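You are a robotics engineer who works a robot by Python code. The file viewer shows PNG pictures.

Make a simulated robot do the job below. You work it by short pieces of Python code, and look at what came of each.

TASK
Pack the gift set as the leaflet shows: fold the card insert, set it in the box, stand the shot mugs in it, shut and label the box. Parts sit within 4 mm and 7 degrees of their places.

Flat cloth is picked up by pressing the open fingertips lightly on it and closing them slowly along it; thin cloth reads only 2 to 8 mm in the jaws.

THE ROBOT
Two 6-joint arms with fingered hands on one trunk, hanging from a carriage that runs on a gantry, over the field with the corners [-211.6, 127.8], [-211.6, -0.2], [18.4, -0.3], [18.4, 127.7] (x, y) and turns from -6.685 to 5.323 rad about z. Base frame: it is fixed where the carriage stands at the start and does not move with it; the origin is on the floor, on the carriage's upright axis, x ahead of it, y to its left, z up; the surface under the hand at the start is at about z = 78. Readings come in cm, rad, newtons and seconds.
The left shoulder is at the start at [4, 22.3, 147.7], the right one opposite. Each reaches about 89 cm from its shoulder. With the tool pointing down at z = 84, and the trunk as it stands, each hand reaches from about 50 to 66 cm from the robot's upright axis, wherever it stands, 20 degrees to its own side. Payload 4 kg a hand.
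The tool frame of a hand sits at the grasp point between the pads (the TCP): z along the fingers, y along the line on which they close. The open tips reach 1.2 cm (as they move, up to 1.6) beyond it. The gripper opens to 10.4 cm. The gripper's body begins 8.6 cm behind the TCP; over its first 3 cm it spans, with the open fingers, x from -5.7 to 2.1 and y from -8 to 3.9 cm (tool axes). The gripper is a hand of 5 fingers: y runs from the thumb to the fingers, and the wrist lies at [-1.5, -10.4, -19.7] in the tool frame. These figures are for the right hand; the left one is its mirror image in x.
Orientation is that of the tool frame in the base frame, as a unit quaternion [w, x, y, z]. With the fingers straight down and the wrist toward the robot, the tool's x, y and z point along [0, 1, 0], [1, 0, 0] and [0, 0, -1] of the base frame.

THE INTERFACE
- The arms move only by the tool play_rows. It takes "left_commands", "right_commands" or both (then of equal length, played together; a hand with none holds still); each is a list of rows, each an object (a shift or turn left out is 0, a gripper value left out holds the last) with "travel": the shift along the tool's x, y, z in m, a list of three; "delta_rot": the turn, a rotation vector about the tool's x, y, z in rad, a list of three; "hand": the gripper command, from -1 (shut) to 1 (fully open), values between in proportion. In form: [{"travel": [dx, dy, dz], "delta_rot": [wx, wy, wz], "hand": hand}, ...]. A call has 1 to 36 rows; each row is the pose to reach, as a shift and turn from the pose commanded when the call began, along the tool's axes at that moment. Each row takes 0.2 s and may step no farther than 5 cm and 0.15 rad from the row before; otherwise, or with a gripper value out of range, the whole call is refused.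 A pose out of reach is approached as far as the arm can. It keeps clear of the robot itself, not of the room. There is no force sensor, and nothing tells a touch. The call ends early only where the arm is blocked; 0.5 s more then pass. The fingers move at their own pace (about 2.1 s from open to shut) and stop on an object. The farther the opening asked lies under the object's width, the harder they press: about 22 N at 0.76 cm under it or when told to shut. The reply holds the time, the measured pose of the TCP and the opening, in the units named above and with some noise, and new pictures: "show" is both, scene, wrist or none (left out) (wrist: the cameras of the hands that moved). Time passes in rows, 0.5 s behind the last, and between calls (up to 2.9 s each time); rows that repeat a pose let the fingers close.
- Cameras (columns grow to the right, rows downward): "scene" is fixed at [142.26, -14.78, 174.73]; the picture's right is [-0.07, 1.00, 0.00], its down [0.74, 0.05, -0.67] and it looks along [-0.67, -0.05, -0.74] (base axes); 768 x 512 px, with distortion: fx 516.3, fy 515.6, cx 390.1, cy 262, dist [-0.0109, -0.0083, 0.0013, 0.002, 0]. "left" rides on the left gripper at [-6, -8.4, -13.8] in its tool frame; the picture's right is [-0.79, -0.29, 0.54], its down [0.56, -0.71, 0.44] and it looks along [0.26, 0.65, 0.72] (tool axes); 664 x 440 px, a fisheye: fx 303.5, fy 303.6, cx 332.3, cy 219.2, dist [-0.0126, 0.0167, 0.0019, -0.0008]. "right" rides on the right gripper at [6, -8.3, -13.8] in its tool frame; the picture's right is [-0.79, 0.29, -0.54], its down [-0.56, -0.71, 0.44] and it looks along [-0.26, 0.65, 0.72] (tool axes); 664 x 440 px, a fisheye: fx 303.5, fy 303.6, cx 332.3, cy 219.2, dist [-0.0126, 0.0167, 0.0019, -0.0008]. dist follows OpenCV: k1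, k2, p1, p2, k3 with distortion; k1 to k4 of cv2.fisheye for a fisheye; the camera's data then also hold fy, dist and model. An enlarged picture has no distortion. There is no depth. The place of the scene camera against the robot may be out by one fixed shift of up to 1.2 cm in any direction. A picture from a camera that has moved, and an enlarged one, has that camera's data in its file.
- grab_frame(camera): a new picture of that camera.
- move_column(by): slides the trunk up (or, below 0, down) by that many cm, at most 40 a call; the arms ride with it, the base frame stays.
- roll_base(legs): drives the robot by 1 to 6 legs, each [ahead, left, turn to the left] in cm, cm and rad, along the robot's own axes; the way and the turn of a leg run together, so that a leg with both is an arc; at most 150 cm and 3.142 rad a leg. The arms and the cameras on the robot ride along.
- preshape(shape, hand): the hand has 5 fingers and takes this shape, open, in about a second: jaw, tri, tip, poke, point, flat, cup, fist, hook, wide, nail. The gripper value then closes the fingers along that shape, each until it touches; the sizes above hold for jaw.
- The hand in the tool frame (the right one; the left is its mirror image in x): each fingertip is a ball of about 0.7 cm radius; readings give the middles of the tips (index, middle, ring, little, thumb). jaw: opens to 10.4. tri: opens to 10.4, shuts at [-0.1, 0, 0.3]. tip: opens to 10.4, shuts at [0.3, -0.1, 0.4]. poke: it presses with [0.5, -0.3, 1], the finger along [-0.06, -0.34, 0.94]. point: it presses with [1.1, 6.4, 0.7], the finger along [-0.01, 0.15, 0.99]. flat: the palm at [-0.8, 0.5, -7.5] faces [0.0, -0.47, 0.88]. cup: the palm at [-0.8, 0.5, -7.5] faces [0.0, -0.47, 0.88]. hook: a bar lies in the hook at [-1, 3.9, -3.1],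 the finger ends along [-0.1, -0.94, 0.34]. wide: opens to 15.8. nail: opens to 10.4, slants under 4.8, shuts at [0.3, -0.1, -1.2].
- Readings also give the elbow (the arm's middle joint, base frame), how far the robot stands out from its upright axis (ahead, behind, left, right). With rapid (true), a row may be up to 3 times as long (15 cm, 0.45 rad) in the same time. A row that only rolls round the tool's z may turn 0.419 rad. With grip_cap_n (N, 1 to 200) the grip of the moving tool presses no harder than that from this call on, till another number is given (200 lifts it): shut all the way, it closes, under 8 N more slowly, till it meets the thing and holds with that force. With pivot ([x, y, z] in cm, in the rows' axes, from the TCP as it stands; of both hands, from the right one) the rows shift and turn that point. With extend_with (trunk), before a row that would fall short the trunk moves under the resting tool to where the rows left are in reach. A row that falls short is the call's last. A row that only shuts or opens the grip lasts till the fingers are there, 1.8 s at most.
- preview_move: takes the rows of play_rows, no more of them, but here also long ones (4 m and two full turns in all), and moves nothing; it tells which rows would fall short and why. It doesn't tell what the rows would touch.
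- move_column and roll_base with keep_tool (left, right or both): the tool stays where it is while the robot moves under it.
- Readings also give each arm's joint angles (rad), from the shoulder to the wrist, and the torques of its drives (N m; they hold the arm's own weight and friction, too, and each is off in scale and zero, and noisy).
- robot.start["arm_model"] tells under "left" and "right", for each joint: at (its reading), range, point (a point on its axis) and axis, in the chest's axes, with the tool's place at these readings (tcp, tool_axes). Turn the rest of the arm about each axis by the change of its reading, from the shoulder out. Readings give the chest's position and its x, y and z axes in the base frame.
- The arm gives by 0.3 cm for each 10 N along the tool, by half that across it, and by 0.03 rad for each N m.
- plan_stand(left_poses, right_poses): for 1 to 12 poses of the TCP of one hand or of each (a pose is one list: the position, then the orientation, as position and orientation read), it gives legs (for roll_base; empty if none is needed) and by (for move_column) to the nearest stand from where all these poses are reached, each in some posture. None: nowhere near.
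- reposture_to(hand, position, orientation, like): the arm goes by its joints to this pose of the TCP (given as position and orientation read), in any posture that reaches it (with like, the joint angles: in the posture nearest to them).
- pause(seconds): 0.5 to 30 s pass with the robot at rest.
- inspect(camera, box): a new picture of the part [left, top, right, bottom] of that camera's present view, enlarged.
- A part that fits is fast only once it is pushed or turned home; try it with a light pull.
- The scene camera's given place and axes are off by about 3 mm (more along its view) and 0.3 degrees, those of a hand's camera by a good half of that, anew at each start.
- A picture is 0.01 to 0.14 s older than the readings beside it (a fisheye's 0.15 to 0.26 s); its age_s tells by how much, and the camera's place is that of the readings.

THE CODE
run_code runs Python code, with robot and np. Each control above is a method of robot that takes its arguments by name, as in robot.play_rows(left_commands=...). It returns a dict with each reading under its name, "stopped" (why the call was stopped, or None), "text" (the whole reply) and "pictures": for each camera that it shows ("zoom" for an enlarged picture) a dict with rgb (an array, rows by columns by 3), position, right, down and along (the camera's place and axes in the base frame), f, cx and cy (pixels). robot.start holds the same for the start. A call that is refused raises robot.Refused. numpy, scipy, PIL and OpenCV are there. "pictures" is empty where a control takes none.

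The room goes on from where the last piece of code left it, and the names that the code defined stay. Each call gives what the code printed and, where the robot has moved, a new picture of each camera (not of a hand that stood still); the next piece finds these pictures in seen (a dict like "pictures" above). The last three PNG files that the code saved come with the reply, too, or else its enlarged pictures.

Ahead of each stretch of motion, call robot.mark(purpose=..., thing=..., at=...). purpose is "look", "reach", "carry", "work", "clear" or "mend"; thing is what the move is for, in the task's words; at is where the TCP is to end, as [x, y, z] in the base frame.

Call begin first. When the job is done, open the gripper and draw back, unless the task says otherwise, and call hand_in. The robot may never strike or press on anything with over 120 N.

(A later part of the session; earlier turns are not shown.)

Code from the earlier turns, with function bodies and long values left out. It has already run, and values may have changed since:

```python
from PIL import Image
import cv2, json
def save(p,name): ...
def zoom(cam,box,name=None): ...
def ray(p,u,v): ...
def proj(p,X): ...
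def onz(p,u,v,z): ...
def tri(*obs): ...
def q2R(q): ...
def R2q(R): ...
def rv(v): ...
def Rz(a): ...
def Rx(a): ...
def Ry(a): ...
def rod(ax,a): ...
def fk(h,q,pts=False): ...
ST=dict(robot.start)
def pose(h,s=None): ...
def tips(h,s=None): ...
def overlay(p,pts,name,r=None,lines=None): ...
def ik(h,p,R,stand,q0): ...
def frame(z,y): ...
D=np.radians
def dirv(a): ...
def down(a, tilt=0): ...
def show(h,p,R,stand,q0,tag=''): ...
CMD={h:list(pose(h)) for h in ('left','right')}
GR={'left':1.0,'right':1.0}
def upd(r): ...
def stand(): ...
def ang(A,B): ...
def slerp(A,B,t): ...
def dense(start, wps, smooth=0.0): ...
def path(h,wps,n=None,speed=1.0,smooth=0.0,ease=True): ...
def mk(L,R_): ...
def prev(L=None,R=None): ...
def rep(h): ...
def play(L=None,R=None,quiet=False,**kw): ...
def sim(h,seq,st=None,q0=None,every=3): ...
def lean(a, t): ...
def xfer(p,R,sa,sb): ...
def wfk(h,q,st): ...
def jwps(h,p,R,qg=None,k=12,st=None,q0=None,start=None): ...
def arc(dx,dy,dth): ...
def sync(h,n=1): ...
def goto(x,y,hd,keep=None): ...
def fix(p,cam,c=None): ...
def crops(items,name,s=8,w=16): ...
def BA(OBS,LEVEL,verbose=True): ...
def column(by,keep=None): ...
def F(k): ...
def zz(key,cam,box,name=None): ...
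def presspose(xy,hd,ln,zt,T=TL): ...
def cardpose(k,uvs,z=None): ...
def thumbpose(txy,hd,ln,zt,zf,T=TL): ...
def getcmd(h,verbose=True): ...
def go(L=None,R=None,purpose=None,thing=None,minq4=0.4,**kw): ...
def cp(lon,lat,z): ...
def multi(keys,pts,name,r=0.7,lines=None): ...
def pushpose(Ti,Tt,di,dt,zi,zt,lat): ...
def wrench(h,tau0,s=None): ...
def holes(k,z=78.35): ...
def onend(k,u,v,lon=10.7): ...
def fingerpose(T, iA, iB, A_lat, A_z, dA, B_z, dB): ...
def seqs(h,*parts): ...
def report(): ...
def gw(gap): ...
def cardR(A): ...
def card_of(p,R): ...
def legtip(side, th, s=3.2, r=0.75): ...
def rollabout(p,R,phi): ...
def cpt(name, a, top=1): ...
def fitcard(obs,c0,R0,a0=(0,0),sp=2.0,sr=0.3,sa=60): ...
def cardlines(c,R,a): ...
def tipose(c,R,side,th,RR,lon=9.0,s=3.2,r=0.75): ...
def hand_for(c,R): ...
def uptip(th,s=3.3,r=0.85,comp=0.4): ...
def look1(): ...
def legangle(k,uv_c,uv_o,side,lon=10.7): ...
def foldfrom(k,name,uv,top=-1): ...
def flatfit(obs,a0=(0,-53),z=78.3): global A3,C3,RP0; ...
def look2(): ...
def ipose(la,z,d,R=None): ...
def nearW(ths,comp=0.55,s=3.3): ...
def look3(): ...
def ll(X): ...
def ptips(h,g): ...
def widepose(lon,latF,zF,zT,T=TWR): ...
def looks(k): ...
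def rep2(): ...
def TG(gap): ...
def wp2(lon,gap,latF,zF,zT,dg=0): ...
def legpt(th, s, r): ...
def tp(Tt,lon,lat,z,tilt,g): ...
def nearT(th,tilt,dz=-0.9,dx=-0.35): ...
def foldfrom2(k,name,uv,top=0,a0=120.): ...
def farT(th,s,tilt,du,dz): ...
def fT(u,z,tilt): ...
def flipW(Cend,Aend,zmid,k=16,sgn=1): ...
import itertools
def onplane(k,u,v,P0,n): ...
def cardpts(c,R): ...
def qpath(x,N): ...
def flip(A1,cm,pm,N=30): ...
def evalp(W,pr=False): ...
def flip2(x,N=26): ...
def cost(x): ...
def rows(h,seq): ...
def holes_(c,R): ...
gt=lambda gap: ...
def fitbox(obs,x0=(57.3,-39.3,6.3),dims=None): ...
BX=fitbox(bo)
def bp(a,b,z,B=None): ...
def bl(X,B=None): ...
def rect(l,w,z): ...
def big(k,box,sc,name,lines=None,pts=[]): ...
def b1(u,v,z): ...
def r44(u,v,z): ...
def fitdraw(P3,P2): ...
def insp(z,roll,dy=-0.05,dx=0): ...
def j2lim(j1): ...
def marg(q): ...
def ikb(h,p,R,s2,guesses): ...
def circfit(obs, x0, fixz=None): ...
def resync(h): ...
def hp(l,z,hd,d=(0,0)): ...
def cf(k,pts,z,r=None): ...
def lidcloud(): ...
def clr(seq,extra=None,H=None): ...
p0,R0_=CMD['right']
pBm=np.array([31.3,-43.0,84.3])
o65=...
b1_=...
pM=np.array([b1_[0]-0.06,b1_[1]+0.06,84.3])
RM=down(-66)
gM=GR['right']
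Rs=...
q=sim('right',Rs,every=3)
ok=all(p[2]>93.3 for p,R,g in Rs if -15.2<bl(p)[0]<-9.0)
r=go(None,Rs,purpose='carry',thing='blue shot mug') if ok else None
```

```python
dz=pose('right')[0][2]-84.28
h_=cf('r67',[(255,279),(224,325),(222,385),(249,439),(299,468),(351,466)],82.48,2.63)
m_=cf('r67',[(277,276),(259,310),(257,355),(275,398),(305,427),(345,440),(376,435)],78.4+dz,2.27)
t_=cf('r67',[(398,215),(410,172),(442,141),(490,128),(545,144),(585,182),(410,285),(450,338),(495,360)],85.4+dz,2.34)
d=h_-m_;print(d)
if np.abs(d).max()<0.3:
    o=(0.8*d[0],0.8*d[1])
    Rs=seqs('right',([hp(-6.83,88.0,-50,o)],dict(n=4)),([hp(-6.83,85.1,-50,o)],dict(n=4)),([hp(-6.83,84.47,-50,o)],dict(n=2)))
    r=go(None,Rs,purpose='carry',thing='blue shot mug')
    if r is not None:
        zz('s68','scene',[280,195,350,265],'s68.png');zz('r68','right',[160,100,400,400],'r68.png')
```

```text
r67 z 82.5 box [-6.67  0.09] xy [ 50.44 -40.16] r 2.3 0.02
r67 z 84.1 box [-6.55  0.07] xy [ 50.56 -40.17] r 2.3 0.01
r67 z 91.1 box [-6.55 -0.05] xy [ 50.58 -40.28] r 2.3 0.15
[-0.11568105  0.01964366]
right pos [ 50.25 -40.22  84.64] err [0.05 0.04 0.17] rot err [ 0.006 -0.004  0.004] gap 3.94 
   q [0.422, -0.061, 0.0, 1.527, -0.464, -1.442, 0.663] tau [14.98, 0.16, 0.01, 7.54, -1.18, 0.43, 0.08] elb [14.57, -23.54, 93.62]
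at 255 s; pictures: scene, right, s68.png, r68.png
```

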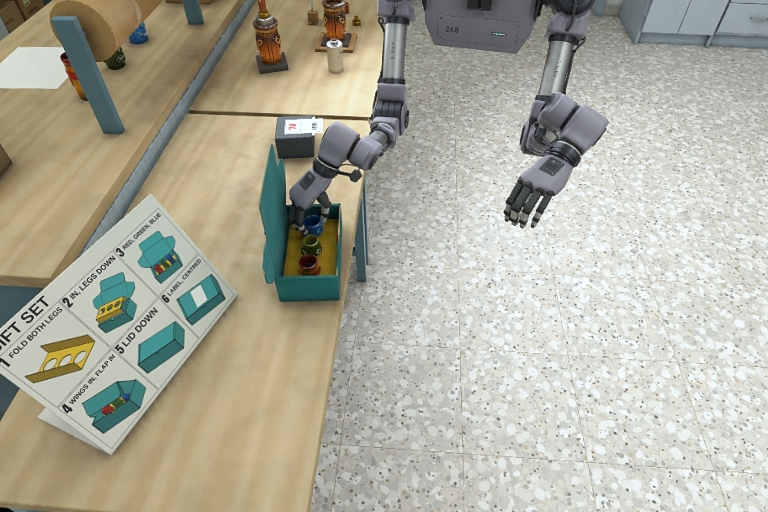

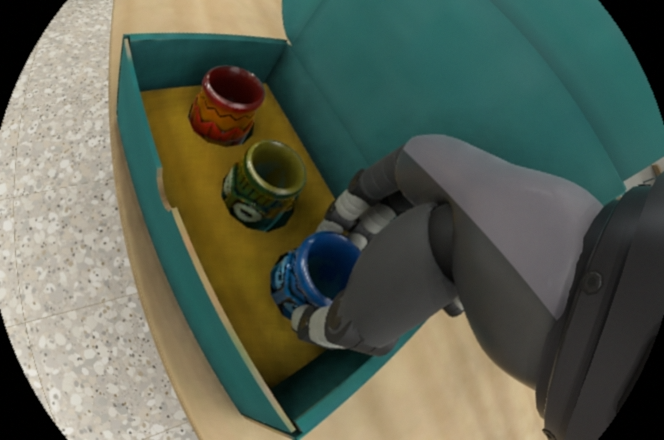

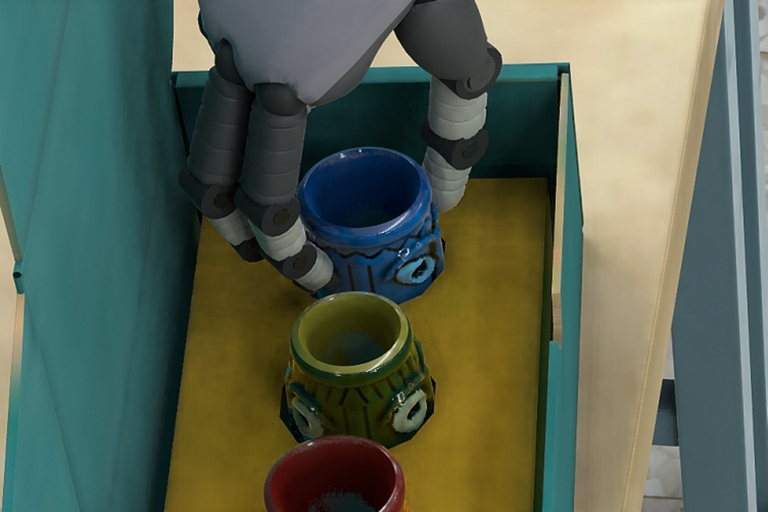

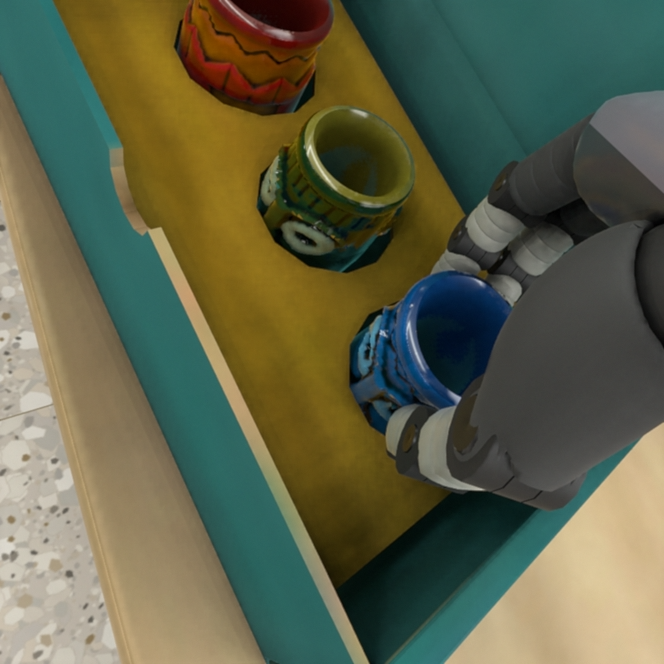

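```python
from scipy.spatial import cKDTree
YH,ZHG,LH,LWD,FL=-6.95,86.5,13.25,11.25,7.2
def lidpt(x,u,f,al):  # lid frame: u along lid from hinge, f out of its inner face
    a=D(al);return np.array([x,YH+u*np.sin(a)+f*np.cos(a),ZHG+u*np.cos(a)-f*np.sin(a)])
def wingpt(s,o,u,n,al,tw):
    t=D(tw);return lidpt(s*(LWD+o*np.cos(t)+n*np.sin(t)),u,o*np.sin(t)-n*np.cos(t),al)
def flappt(x,s_,n,al,tf):
    t=D(tf);return lidpt(x,LH+s_*np.cos(t)+n*np.sin(t),s_*np.sin(t)-n*np.cos(t),al)
WO=[0,1.2,2.3,3.5,4.8,6,7];WLO=[0.1,0.35,0.85,1.75,2.9,4.3,5.7];WHI=[12.8,12.4,12.0,11.55,11.1,10.7,10.3]
def boxcloud(al,twp,twm,tf):
    P=[lidpt(x,u,0,al) for x in np.linspace(-LWD,LWD,30) for u in np.linspace(0,LH,18)]
    P+=[flappt(x,s_,0,al,tf) for x in np.linspace(-10.7,10.7,28) for s_ in np.linspace(0,FL,10)]
    for s,tw in((1,twp),(-1,twm)):
        for o in np.linspace(0,7,11): P+=[wingpt(s,o,u,0,al,tw) for u in np.linspace(np.interp(o,WO,WLO),np.interp(o,WO,WHI),12)]
    P+=[[x,y,z] for x in(-12.3,-11.7,11.7,12.3) for y in np.linspace(-7,7,18) for z in(86.6,85,83,81)]+[[x,y,z] for y in(-6.95,6.95) for x in np.linspace(-12,12,30) for z in(86.4,85,83,81)]
    return np.array(P)
def Bw(X,B=None):
    B=BX if B is None else B;return np.array(X)@Rz(D(B[2])).T+[B[0],B[1],0]
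PT_R=np.array([[1.07,6.3,0,.7],[1.08,6.15,-1,.75],[1.1,6.0,-2.0,.85],[1.1,5.7,-3.3,.85],[1.1,5.4,-4.6,1.0],[1.1,4.2,-6.6,1.0],[1.1,3.0,-8.6,1.1]]+[[x,y,z,r_] for x in(-1,-3,-4.8) for y,z,r_ in[(3,-3.7,1.1),(0.4,-3.2,.9),(3,-6,1.0)]]+
 [[1.8,3,-2.7,.8],[1.4,0.8,-2.6,1],[0.8,-2,-3.5,1.3],[0,-3.3,-7,2.2]]+[[x,y,z,r_] for x in(0.5,-2,-4) for y,z,r_ in[(1.5,-9.5,1.8),(-1.5,-12,2.3)]]+[[-1,-5,-14.5,4],[-1,-10,-21,5],[6.5,-9,-15,2.2],[6,-12,-20,4.5]])
PTS={'right':PT_R,'left':PT_R*[-1,1,1,1]}
def hclear(h,p,R,tree,skip=3):
    S=PTS[h][skip:];d=tree.query(p+S[:,:3]@R.T)[0]-S[:,3];return d.min(),int(d.argmin())+skip
STATES=[(0,0,6.2,1.3),(12,15,6.1,.85),(17,45,5.5,.85),(14,70,5.2,.85),(11,93,5,.85),(30,92,5,.85),(48,90,5,.85)]
TREES=[cKDTree(Bw(boxcloud(a,t,t,0))) for a,t,o,n in STATES]
def ori(hd,tl,ro): return down(hd,tl)@Ry(D(ro))
cand={}
for h,s in(('left',1),('right',-1)):
    out=[]
    for hd,tl,ro in itertools.product(range(-140,-79,10) if s>0 else range(-30,41,10),[-10,0,10,20,30,40,50],[-30,-20,-10,0,10,20,30]):
        R=ori(hd,tl,ro);c=9;poses=[]
        for (a,t,o,n),tr in zip(STATES,TREES):
            p=Bw(wingpt(s,o,8.8,n,a,t))-R@PTS[h][0,:3];poses.append(p);c=min(c,hclear(h,p,R,tr)[0])
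        if c>0.25: out.append((hd,tl,ro,round(c,2),poses,R))
    cand[h]=out;print(h,len(out))
GL=[[0.8,0,0,1.0,0.5,-1.2,0.5],[0.5,0.3,0,1.3,0.5,-1.0,0]];GRr=[[0.2,0.1,0,1.7,0.8,-1.2,-1.0],[0.3,0,0,1.8,0.3,-1.3,-0.5]]
for bh,cz in itertools.product([-45,-52,-59,-66],[123.4]):
    s2=(18.4,-0.1,D(bh),cz);print('base',bh,cz)
    for h,G in(('left',GL),('right',GRr)):
        best=[]
        for hd,tl,ro,c,poses,R in cand[h]:
            m=9;g=G
            for i in(0,6,3):
                q,e,P=ikb(h,poses[i],R,s2,g);m=min(m,marg(q)-e);g=[q]
                if m<0.1: break
            if m>=0.1: best.append((round(float(min(m,0.45)+min(c,1)*0.5),2),round(float(m),2),float(c),hd,tl,ro))
        best.sort(key=lambda x:-x[0]);print('  ',h,len(best),best[:4])
```

```text
left 222
right 312
base -45 123.4
   left 74 [(0.69, 0.46, 0.47, -90, 20, -20), (0.69, 0.57, 0.48, -80, 40, -30), (0.68, 0.41, 0.53, -100, 20, -10), (0.68, 0.72, 0.45, -100, 40, 0)]
   right 134 [(0.95, 0.45, 2.18, -10, 50, 30), (0.95, 0.49, 2.12, 0, 40, 30), (0.95, 0.46, 2.1, 0, 50, 20), (0.95, 0.61, 1.75, 0, 50, 30)]
base -52 123.4
   left 96 [(0.74, 0.45, 0.59, -80, 10, -30), (0.74, 0.42, 0.63, -80, 10, -20), (0.73, 0.51, 0.55, -90, 20, -30), (0.72, 0.5, 0.53, -100, 20, -10)]
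   right 100 [(0.95, 0.53, 2.18, -10, 50, 30), (0.95, 0.49, 2.04, 0, 30, 30), (0.95, 0.57, 2.12, 0, 40, 30), (0.95, 0.53, 2.1, 0, 50, 20)]
base -59 123.4
   left 120 [(0.79, 0.44, 0.69, -90, 10, -20), (0.78, 0.41, 0.74, -90, 10, -30), (0.77, 0.27, 1.0, -90, 0, -30), (0.77, 0.48, 0.63, -80, 10, -20)]
   right 56 [(0.95, 0.49, 2.18, -10, 50, 30), (0.95, 0.54, 2.1, 0, 50, 20), (0.95, 0.45, 1.75, 0, 50, 30), (0.95, 0.57, 2.04, 10, 50, 10)]
base -66 123.4
   left 139 [(0.84, 0.43, 0.83, -80, 0, -30), (0.84, 0.39, 0.9, -80, 0, -20), (0.82, 0.32, 1.0, -90, 0, -30), (0.82, 0.33, 0.99, -90, 0, -20)]
   right 19 [(0.8, 0.3, 1.54, 10, 50, 20), (0.78, 0.28, 1.75, 0, 50, 30), (0.77, 0.27, 1.48, 20, 50, 10), (0.77, 0.27, 1.99, 40, 50, -20)]
at 255 s; pictures: none, as the robot has not moved
```

```python
print(STATES, PT_R, YH,ZHG,LWD,LH,FL,WO,WLO,WHI)
print(BX)
zz('s0','scene',[255,170,385,300],'s0.png')
r=robot.grab_frame(camera='scene'); Image.fromarray(r['pictures']['scene']['rgb']).save('sc.png')
r=robot.grab_frame(camera='right'); Image.fromarray(r['pictures']['right']['rgb']).save('rr.png')
```

```text
[(0, 0, 6.2, 1.3), (12, 15, 6.1, 0.85), (17, 45, 5.5, 0.85), (14, 70, 5.2, 0.85), (11, 93, 5, 0.85), (30, 92, 5, 0.85), (48, 90, 5, 0.85)] [[  1.07   6.3    0.     0.7 ]
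 [  1.08   6.15  -1.     0.75]
 [  1.1    6.    -2.     0.85]
 [  1.1    5.7   -3.3    0.85]
 [  1.1    5.4   -4.6    1.  ]
 [  1.1    4.2   -6.6    1.  ]
 [  1.1    3.    -8.6    1.1 ]
 [ -1.     3.    -3.7    1.1 ]
 [ -1.     0.4   -3.2    0.9 ]
 [ -1.     3.    -6.     1.  ]
 [ -3.     3.    -3.7    1.1 ]
 [ -3.     0.4   -3.2    0.9 ]
 [ -3.     3.    -6.     1.  ]
 [ -4.8    3.    -3.7    1.1 ]
 [ -4.8    0.4   -3.2    0.9 ]
 [ -4.8    3.    -6.     1.  ]
 [  1.8    3.    -2.7    0.8 ]
 [  1.4    0.8   -2.6    1.  ]
 [  0.8   -2.    -3.5    1.3 ]
 [  0.    -3.3   -7.     2.2 ]
 [  0.5    1.5   -9.5    1.8 ]
 [  0.5   -1.5  -12.     2.3 ]
 [ -2.     1.5   -9.5    1.8 ]
 [ -2.    -1.5  -12.     2.3 ]
 [ -4.     1.5   -9.5    1.8 ]
 [ -4.    -1.5  -12.     2.3 ]
 [ -1.    -5.   -14.5    4.  ]
 [ -1.   -10.   -21.     5.  ]
 [  6.5   -9.   -15.     2.2 ]
 [  6.   -12.   -20.     4.5 ]] -6.95 86.5 11.25 13.25 7.2 [0, 1.2, 2.3, 3.5, 4.8, 6, 7] [0.1, 0.35, 0.85, 1.75, 2.9, 4.3, 5.7] [12.8, 12.4, 12.0, 11.55, 11.1, 10.7, 10.3]
[ 57.08375689 -39.55281769   6.01047806  24.65449369  14.13235995
   8.3645379 ]
at 255 s; pictures: s0.png, sc.png, rr.png
```

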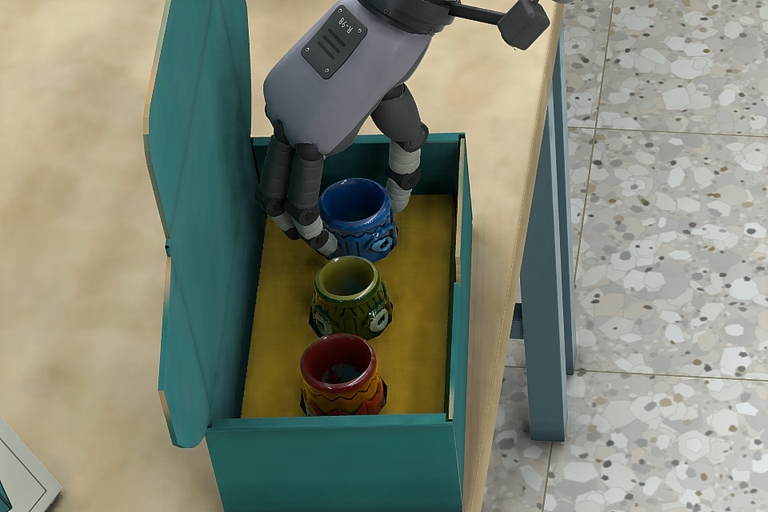

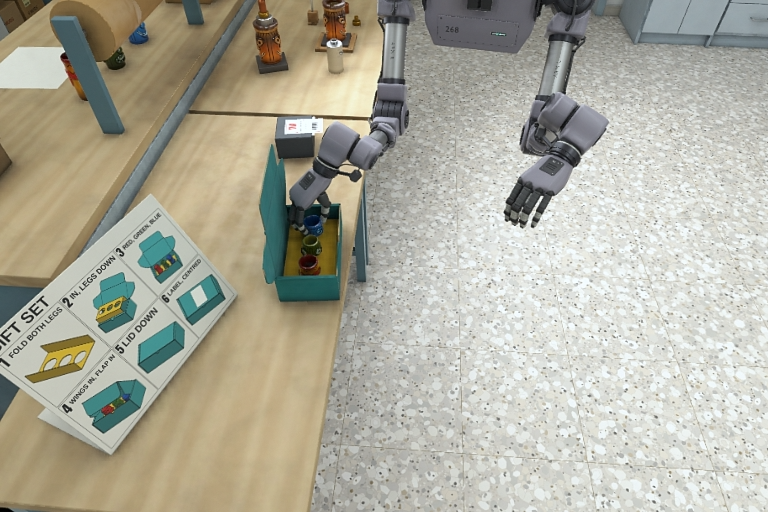

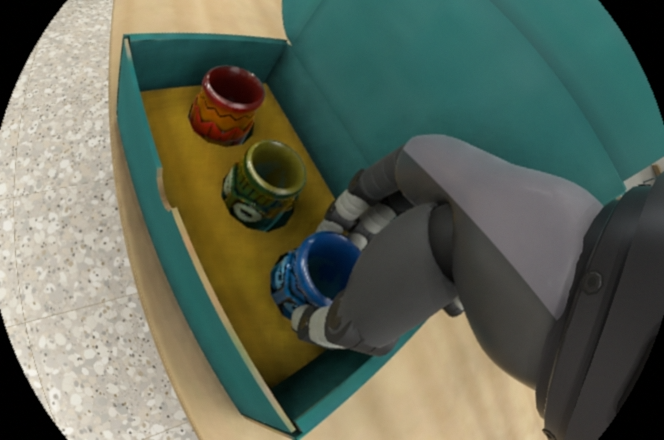

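```python
p0,R0=CMD['right']
S=[(p0,R0,gt(5.6))]*3
GR0=GR['right']; GR['right']=gt(5.6)
S+=path('right',[(np.r_[p0[:2],87.5],R0),(np.r_[p0[0]-0.5,p0[1]+1.0,92.0],R0)],speed=0.35,smooth=0.5)
GR['right']=GR0
print(len(S),clr(S))
r=go(None,S,purpose='clear',thing='blue shot mug')
rep('right')
zz('s1','scene',[255,190,365,300],'s1.png')
```

```text
11 [1.5, 1.5, 1.5, 1.5, 1.6, 1.7, 1.7, 1.9, 2.3, 2.5, 2.6]
right pos [ 49.77 -39.31  91.98] err [ 0.07 -0.05 -0.02] rot err [ 0.003 -0.003  0.004] gap 5.63 
   q [0.504, -0.094, 0.0, 1.662, -0.494, -1.637, 0.567] tau [16.34, -0.8, 0.13, 6.71, -0.98, 0.53, 0.08] elb [16.99, -22.34, 95.15]
right pos [ 49.77 -39.31  91.98] err [ 0.07 -0.05 -0.02] rot err [ 0.003 -0.003  0.004] gap 5.63 
   q [0.504, -0.094, 0.0, 1.662, -0.494, -1.637, 0.567] tau [16.34, -0.8, 0.13, 6.71, -0.98, 0.53, 0.08] elb [16.99, -22.34, 95.15]
at 259 s; pictures: scene, right, s1.png
```

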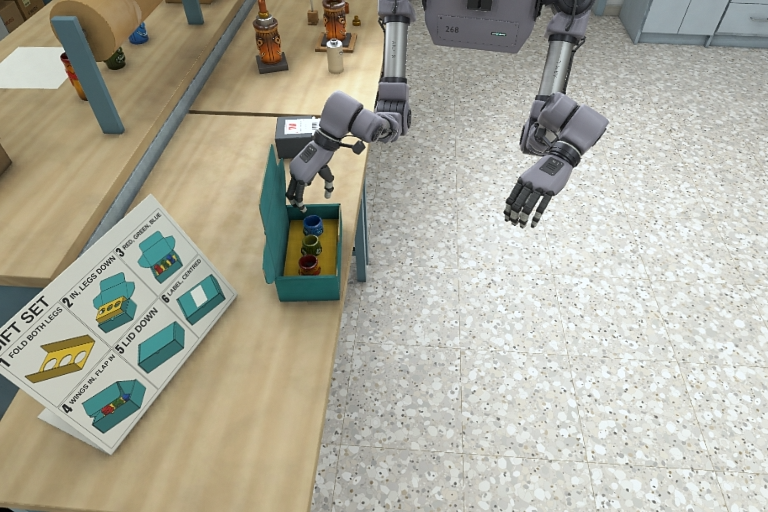

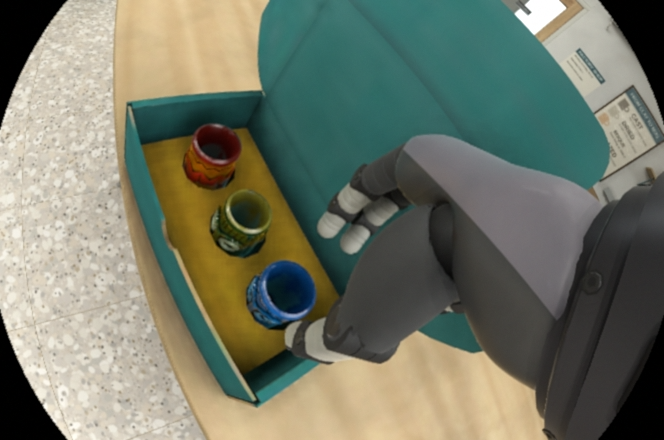

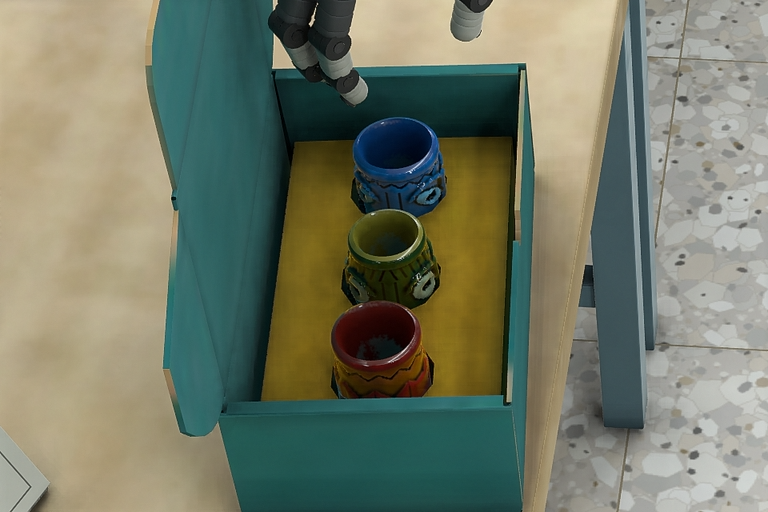

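```python
zz('lf','scene',[50,330,200,445],'lf.png')
zz('lf2','scene',[120,220,240,330],'lf2.png')
zz('s2','scene',[240,100,380,310],'s2.png')
```

```text
at 259 s; pictures: lf.png, lf2.png, s2.png
```

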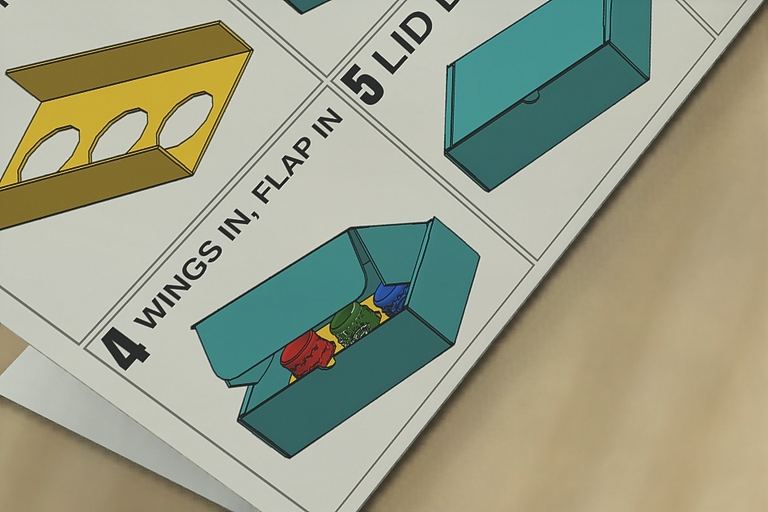

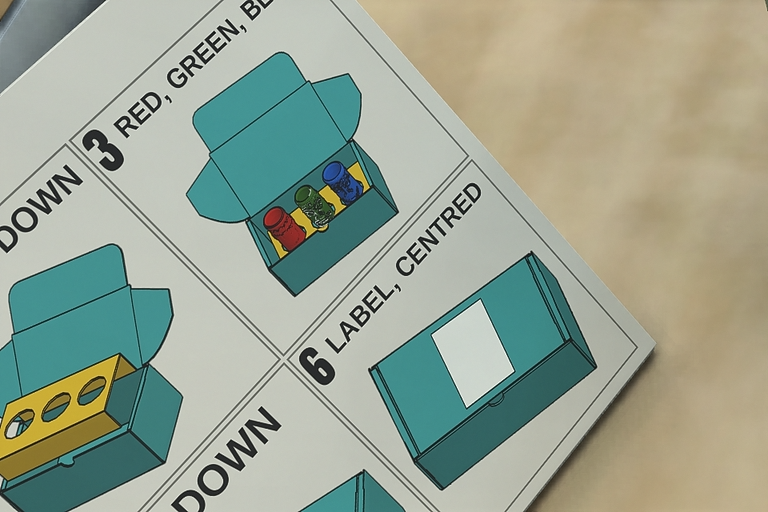

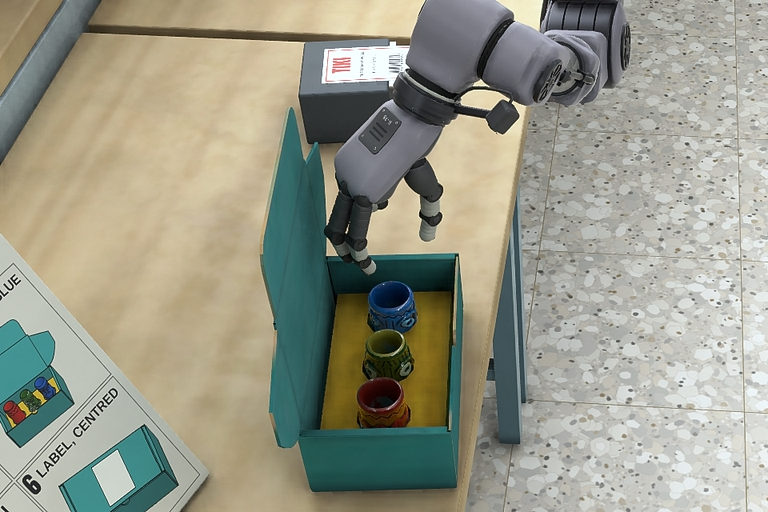

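```python
robot.mark(purpose='reach',thing='wings of the box lid',at=np.round(CMD['right'][0],1).tolist())
r=upd(robot.preshape(shape='point',hand='right')); print(r['text'][:300])
r=upd(robot.preshape(shape='point',hand='left'))
for h in('left','right'):
    print(h,ST[h+'_shape'],ST[h+'_finger_gap'],ST[h+'_fingertips']); rep(h)
zz('pr','scene',[270,85,390,215],'pr.png')
zz('pl','scene',[480,90,620,240],'pl.png')
```

```text
time: 260.5
left_position: [60.46, 6.69, 100.1]
left_orientation: [0.175, 0.893, 0.406, 0.085]
left_finger_gap: 3.5
left_shape: wide
left_fingertips: [[-0.79, 2.55, 0.4], [1.03, 2.55, 0.39], [2.83, 2.49, 0.03], [4.87, 2.64, -1.25], [0.0, -2.53, 0.29]]
left_joint angles: [0.496, -0.037, 0.0, 1.939, 0
left point 0.0 [[-1.27, 6.61, -0.16], [0.99, -0.76, -5.23], [2.51, -1.09, -5.72], [4.06, -1.19, -6.03], [-2.0, 3.31, -2.62]]
left pos [ 60.45   6.7  100.1 ] err [-0.   -0.01  0.08] rot err [ 0.002 -0.004  0.002] gap 0.0 
   q [0.496, -0.037, 0.0, 1.939, 0.435, -1.487, -0.37] tau [15.81, -0.38, -0.45, 5.74, -0.1, 0.88, -0.06] elb [23.46, 17.06, 94.95]
right point 0.0 [[1.05, 6.32, -0.03], [-1.0, -0.66, -5.73], [-2.65, -1.0, -6.26], [-4.27, -1.09, -6.76], [1.87, 3.09, -2.71]]
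right pos [ 49.76 -39.3   91.93] err [ 0.06 -0.04 -0.07] rot err [ 0.003 -0.003  0.004] gap 0.0 
   q [0.504, -0.094, 0.0, 1.662, -0.494, -1.637, 0.567] tau [16.32, -0.36, 0.02, 6.96, -1.02, 0.61, 0.12] elb [16.99, -22.34, 95.15]
at 262 s; pictures: scene, right, left, pr.png, pl.png
```

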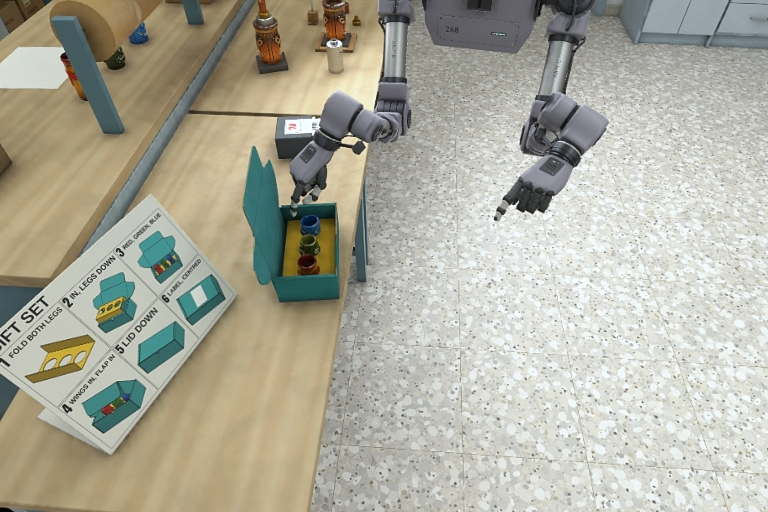

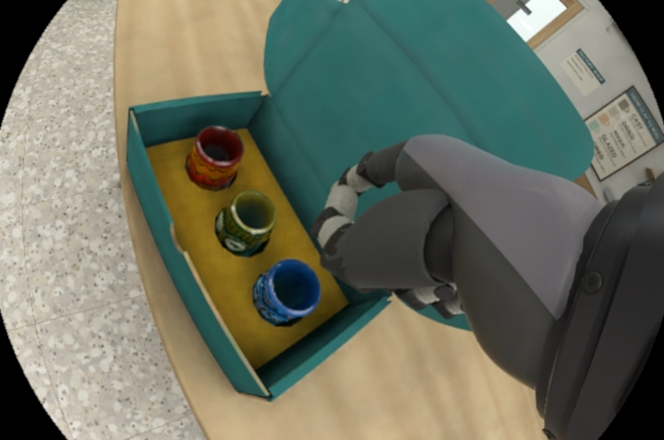

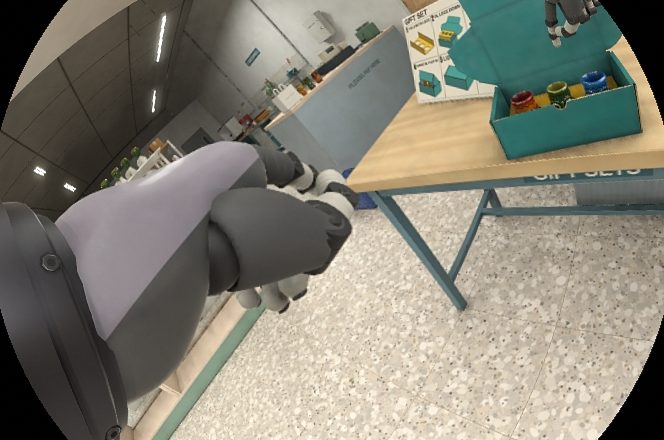

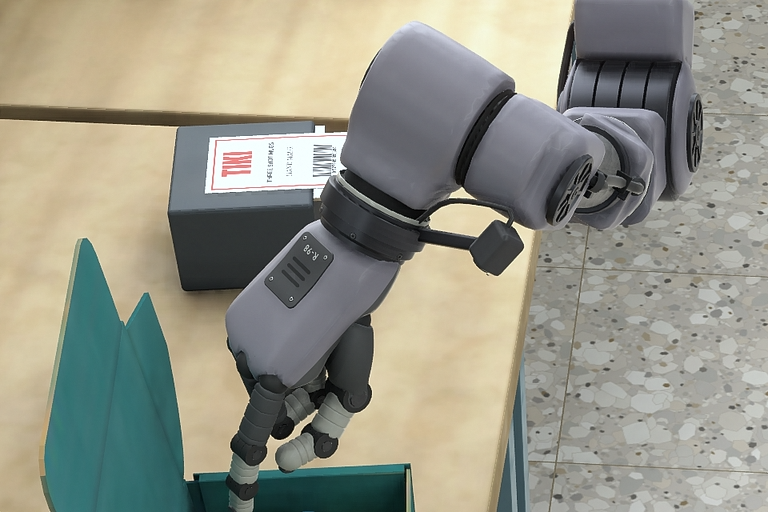

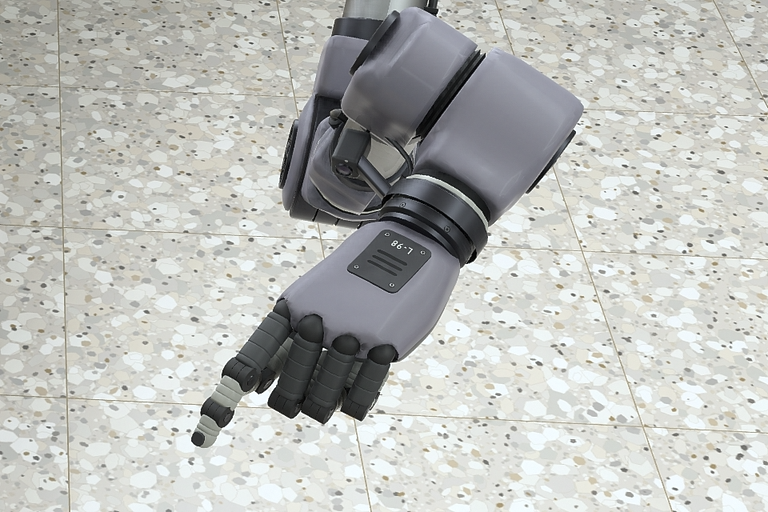

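```python
zz('s3','scene',[235,140,365,310],'s3.png')
zz('s4','scene',[255,190,365,300],'s4.png')
zz('l4','left',[440,0,664,170],'l4.png')
```

```text
at 262 s; pictures: s3.png, s4.png, l4.png
```

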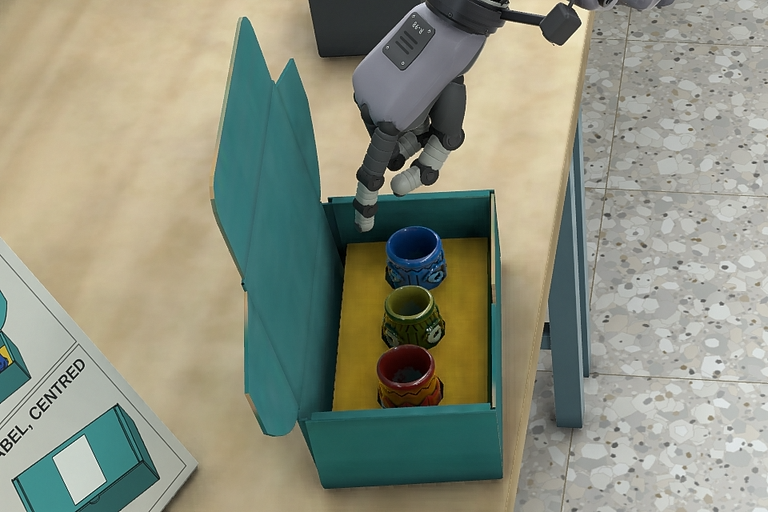

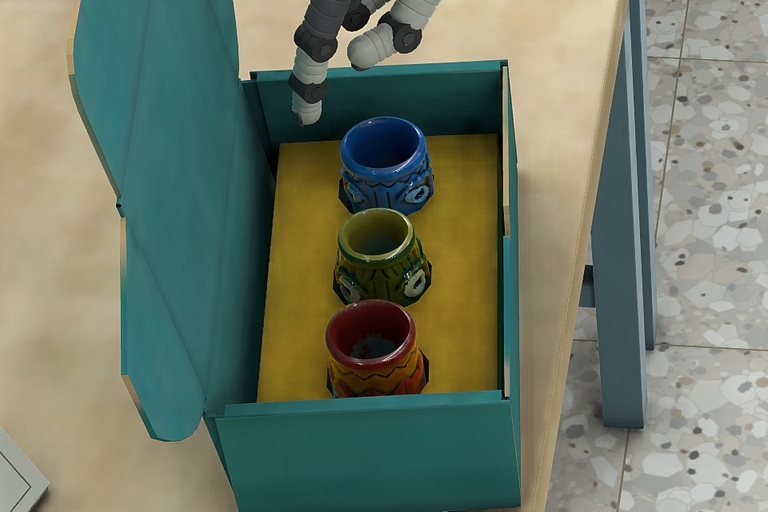

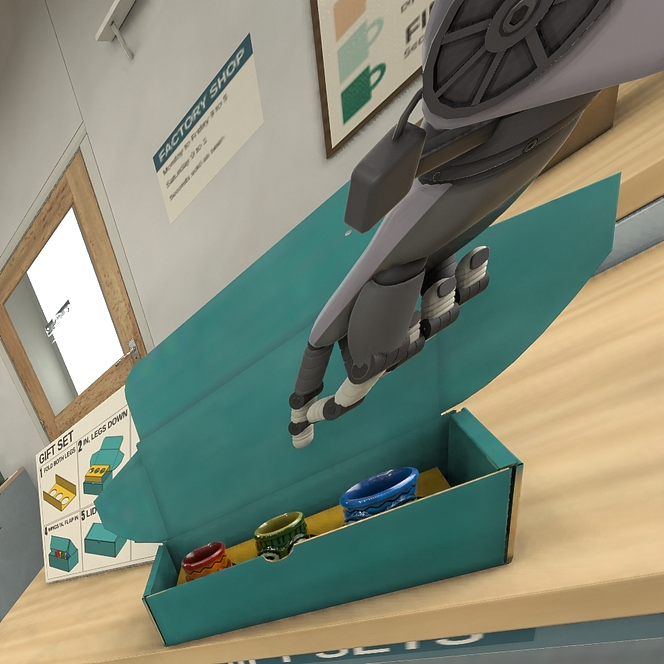

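```python
zz('c1','scene',[268,262,298,305],'c1.png')
zz('c2','left',[570,30,640,100],'c2.png')
a=F('s1')['rgb'];b=F('s4')['rgb']
im=np.vstack([np.hstack([cv2.resize(x[360:512,170:300],None,fx=3,fy=3,interpolation=cv2.INTER_CUBIC) for x in (a,b)]),np.hstack([cv2.resize(x[40:192,210:340],None,fx=3,fy=3,interpolation=cv2.INTER_CUBIC) for x in (a,b)])])
Image.fromarray(im).save('cmp.png')
```

```text
at 262 s; pictures: c1.png, c2.png, cmp.png
```

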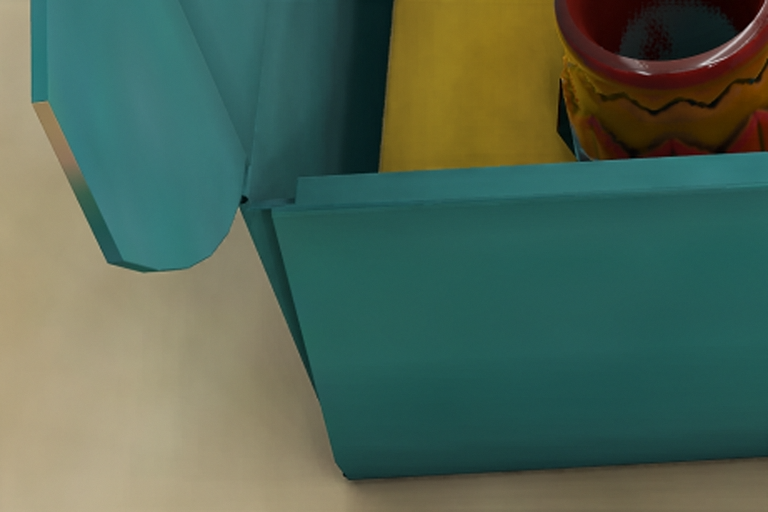

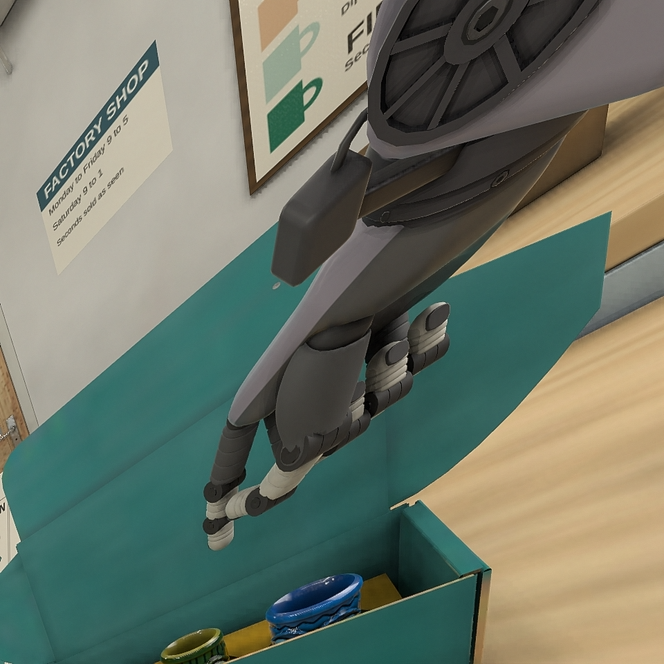

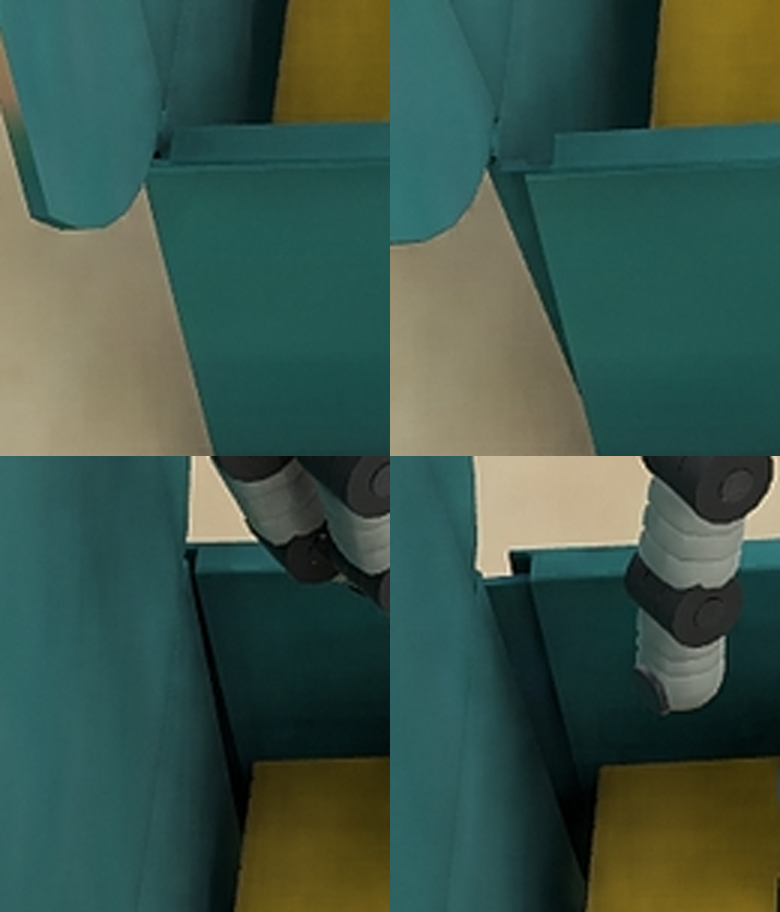

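```python
A=[(272,70),(526,64),(227,402),(502,395)];Bq=[(250,71),(508,60),(225,404),(502,391)]
Pa=np.array([onz(F('s1'),u,v,86.7) for u,v in A]);Pb=np.array([onz(F('s4'),u,v,86.7) for u,v in Bq])
print(np.array([bl(p) for p in Pa]).round(2));print(np.array([bl(p) for p in Pb]).round(2))
def rig2(Pa,Pb):
    a=Pa[:,:2]-Pa[:,:2].mean(0);b=Pb[:,:2]-Pb[:,:2].mean(0)
    th=np.arctan2((a[:,0]*b[:,1]-a[:,1]*b[:,0]).sum(),(a*b).sum());R=Rz(th)[:2,:2]
    return th,Pb[:,:2].mean(0)-R@Pa[:,:2].mean(0),R
th,t,R2=rig2(Pa,Pb);print(np.degrees(th),R2@BX[:2]+t-BX[:2])
BX0=BX.copy();BX=BX.copy();BX[:2]=R2@BX0[:2]+t;BX[2]+=np.degrees(th);print(BX)
def boxlines(al,twp,twm,tf):
    Ls=[[lidpt(-LWD,0,0,al),lidpt(LWD,0,0,al),lidpt(LWD,LH,0,al),lidpt(-LWD,LH,0,al),lidpt(-LWD,0,0,al)]]
    Ls.append([flappt(-10.9,0,0,al,tf),flappt(-10.7,FL,0,al,tf),flappt(10.7,FL,0,al,tf),flappt(10.9,0,0,al,tf)])
    for s,tw in((1,twp),(-1,twm)):
        Ls.append([wingpt(s,o,u,0,al,tw) for o,u in list(zip(WO,WLO))+list(zip(WO,WHI))[::-1]])
    Ls.append([[-12.35,-7.05,86.6],[12.35,-7.05,86.6],[12.35,7.05,86.6],[-12.35,7.05,86.6],[-12.35,-7.05,86.6]])
    Ls.append([[12.35,-7.05,86.6],[12.35,-7.05,78.1],[12.35,7.05,78.1],[12.35,7.05,86.6]])
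    return [np.array([bp(*p) for p in L]) for L in Ls]
YH=-7.6
overlay(F('s3'),[],'o1.png',lines=boxlines(-9,0,0,0))
overlay(F('l4'),[],'o2.png',lines=boxlines(-9,0,0,0))
```

```text
[[-12.04  -6.85  86.7 ]
 [-12.11   7.03  86.7 ]
 [ 11.87  -6.61  86.7 ]
 [ 11.84   6.58  86.7 ]]
[[-12.    -8.04  86.7 ]
 [-12.47   6.03  86.7 ]
 [ 11.99  -6.69  86.7 ]
 [ 11.59   6.57  86.7 ]]
2.2962131621105684 [-0.05033485 -0.57502226]
[ 57.03342204 -40.12783995   8.30669122  24.65449369  14.13235995
   8.3645379 ]
at 262 s; pictures: o1.png, o2.png
```

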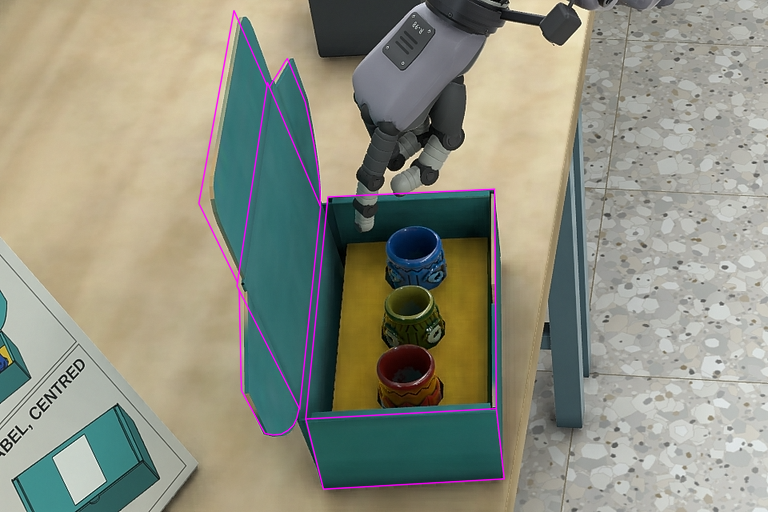

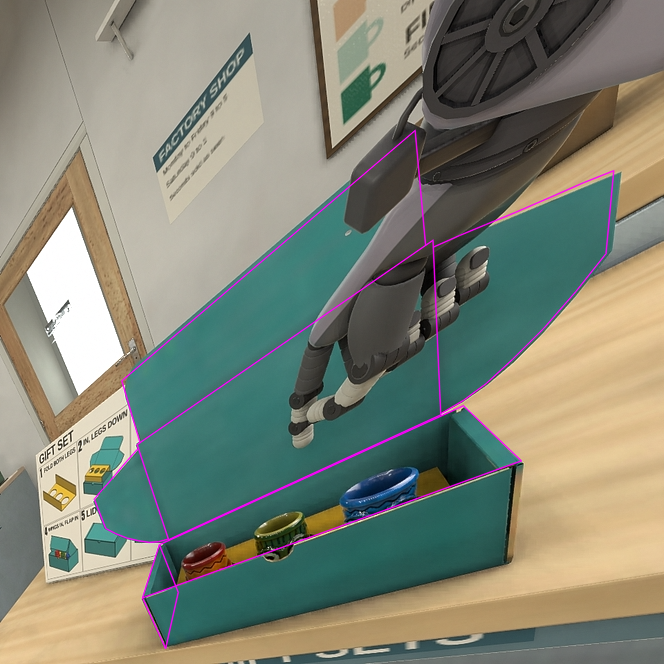

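```python
def ovh(k,hs,name,lines=None,sc=1):
    p=F(k);im=np.ascontiguousarray(p['rgb']).copy()
    for h in hs:
        P,R=pose(h)
        for i,s in enumerate(PTS[h]):
            X=P+R@s[:3];u,v=proj(p,X);d=(X-p['position'])@p['along']
            if d<1: continue
            cv2.circle(im,(int(round(u*8)),int(round(v*8))),int(s[3]*p['f']/d*8),(255,0,0),1,cv2.LINE_AA,3)
            cv2.putText(im,str(i),(int(u)-5,int(v)+4),0,0.35,(255,255,0),1)
    for L in (lines or []):
        uv=proj(p,np.array(L)); cv2.polylines(im,[np.round(uv*8).astype(np.int32)],False,(255,0,255),1,cv2.LINE_AA,3)
    Image.fromarray(im).save(name)
upd(robot.grab_frame(camera='scene'))
print(ST['left_fingertips'],ST['right_fingertips'])
zz('pl2','scene',[485,140,585,230]);zz('pr2','scene',[270,130,370,222])
ovh('pl2',['left'],'o1.png');ovh('pr2',['right'],'o2.png');ovh('c2',['right'],'o3.png')
```

```text
[[-1.27, 6.61, -0.16], [0.99, -0.76, -5.23], [2.51, -1.09, -5.72], [4.06, -1.19, -6.03], [-2.0, 3.31, -2.62]] [[1.05, 6.32, -0.03], [-1.0, -0.66, -5.73], [-2.65, -1.0, -6.26], [-4.27, -1.09, -6.76], [1.87, 3.09, -2.71]]
at 262 s; pictures: o1.png, o2.png, o3.png
```

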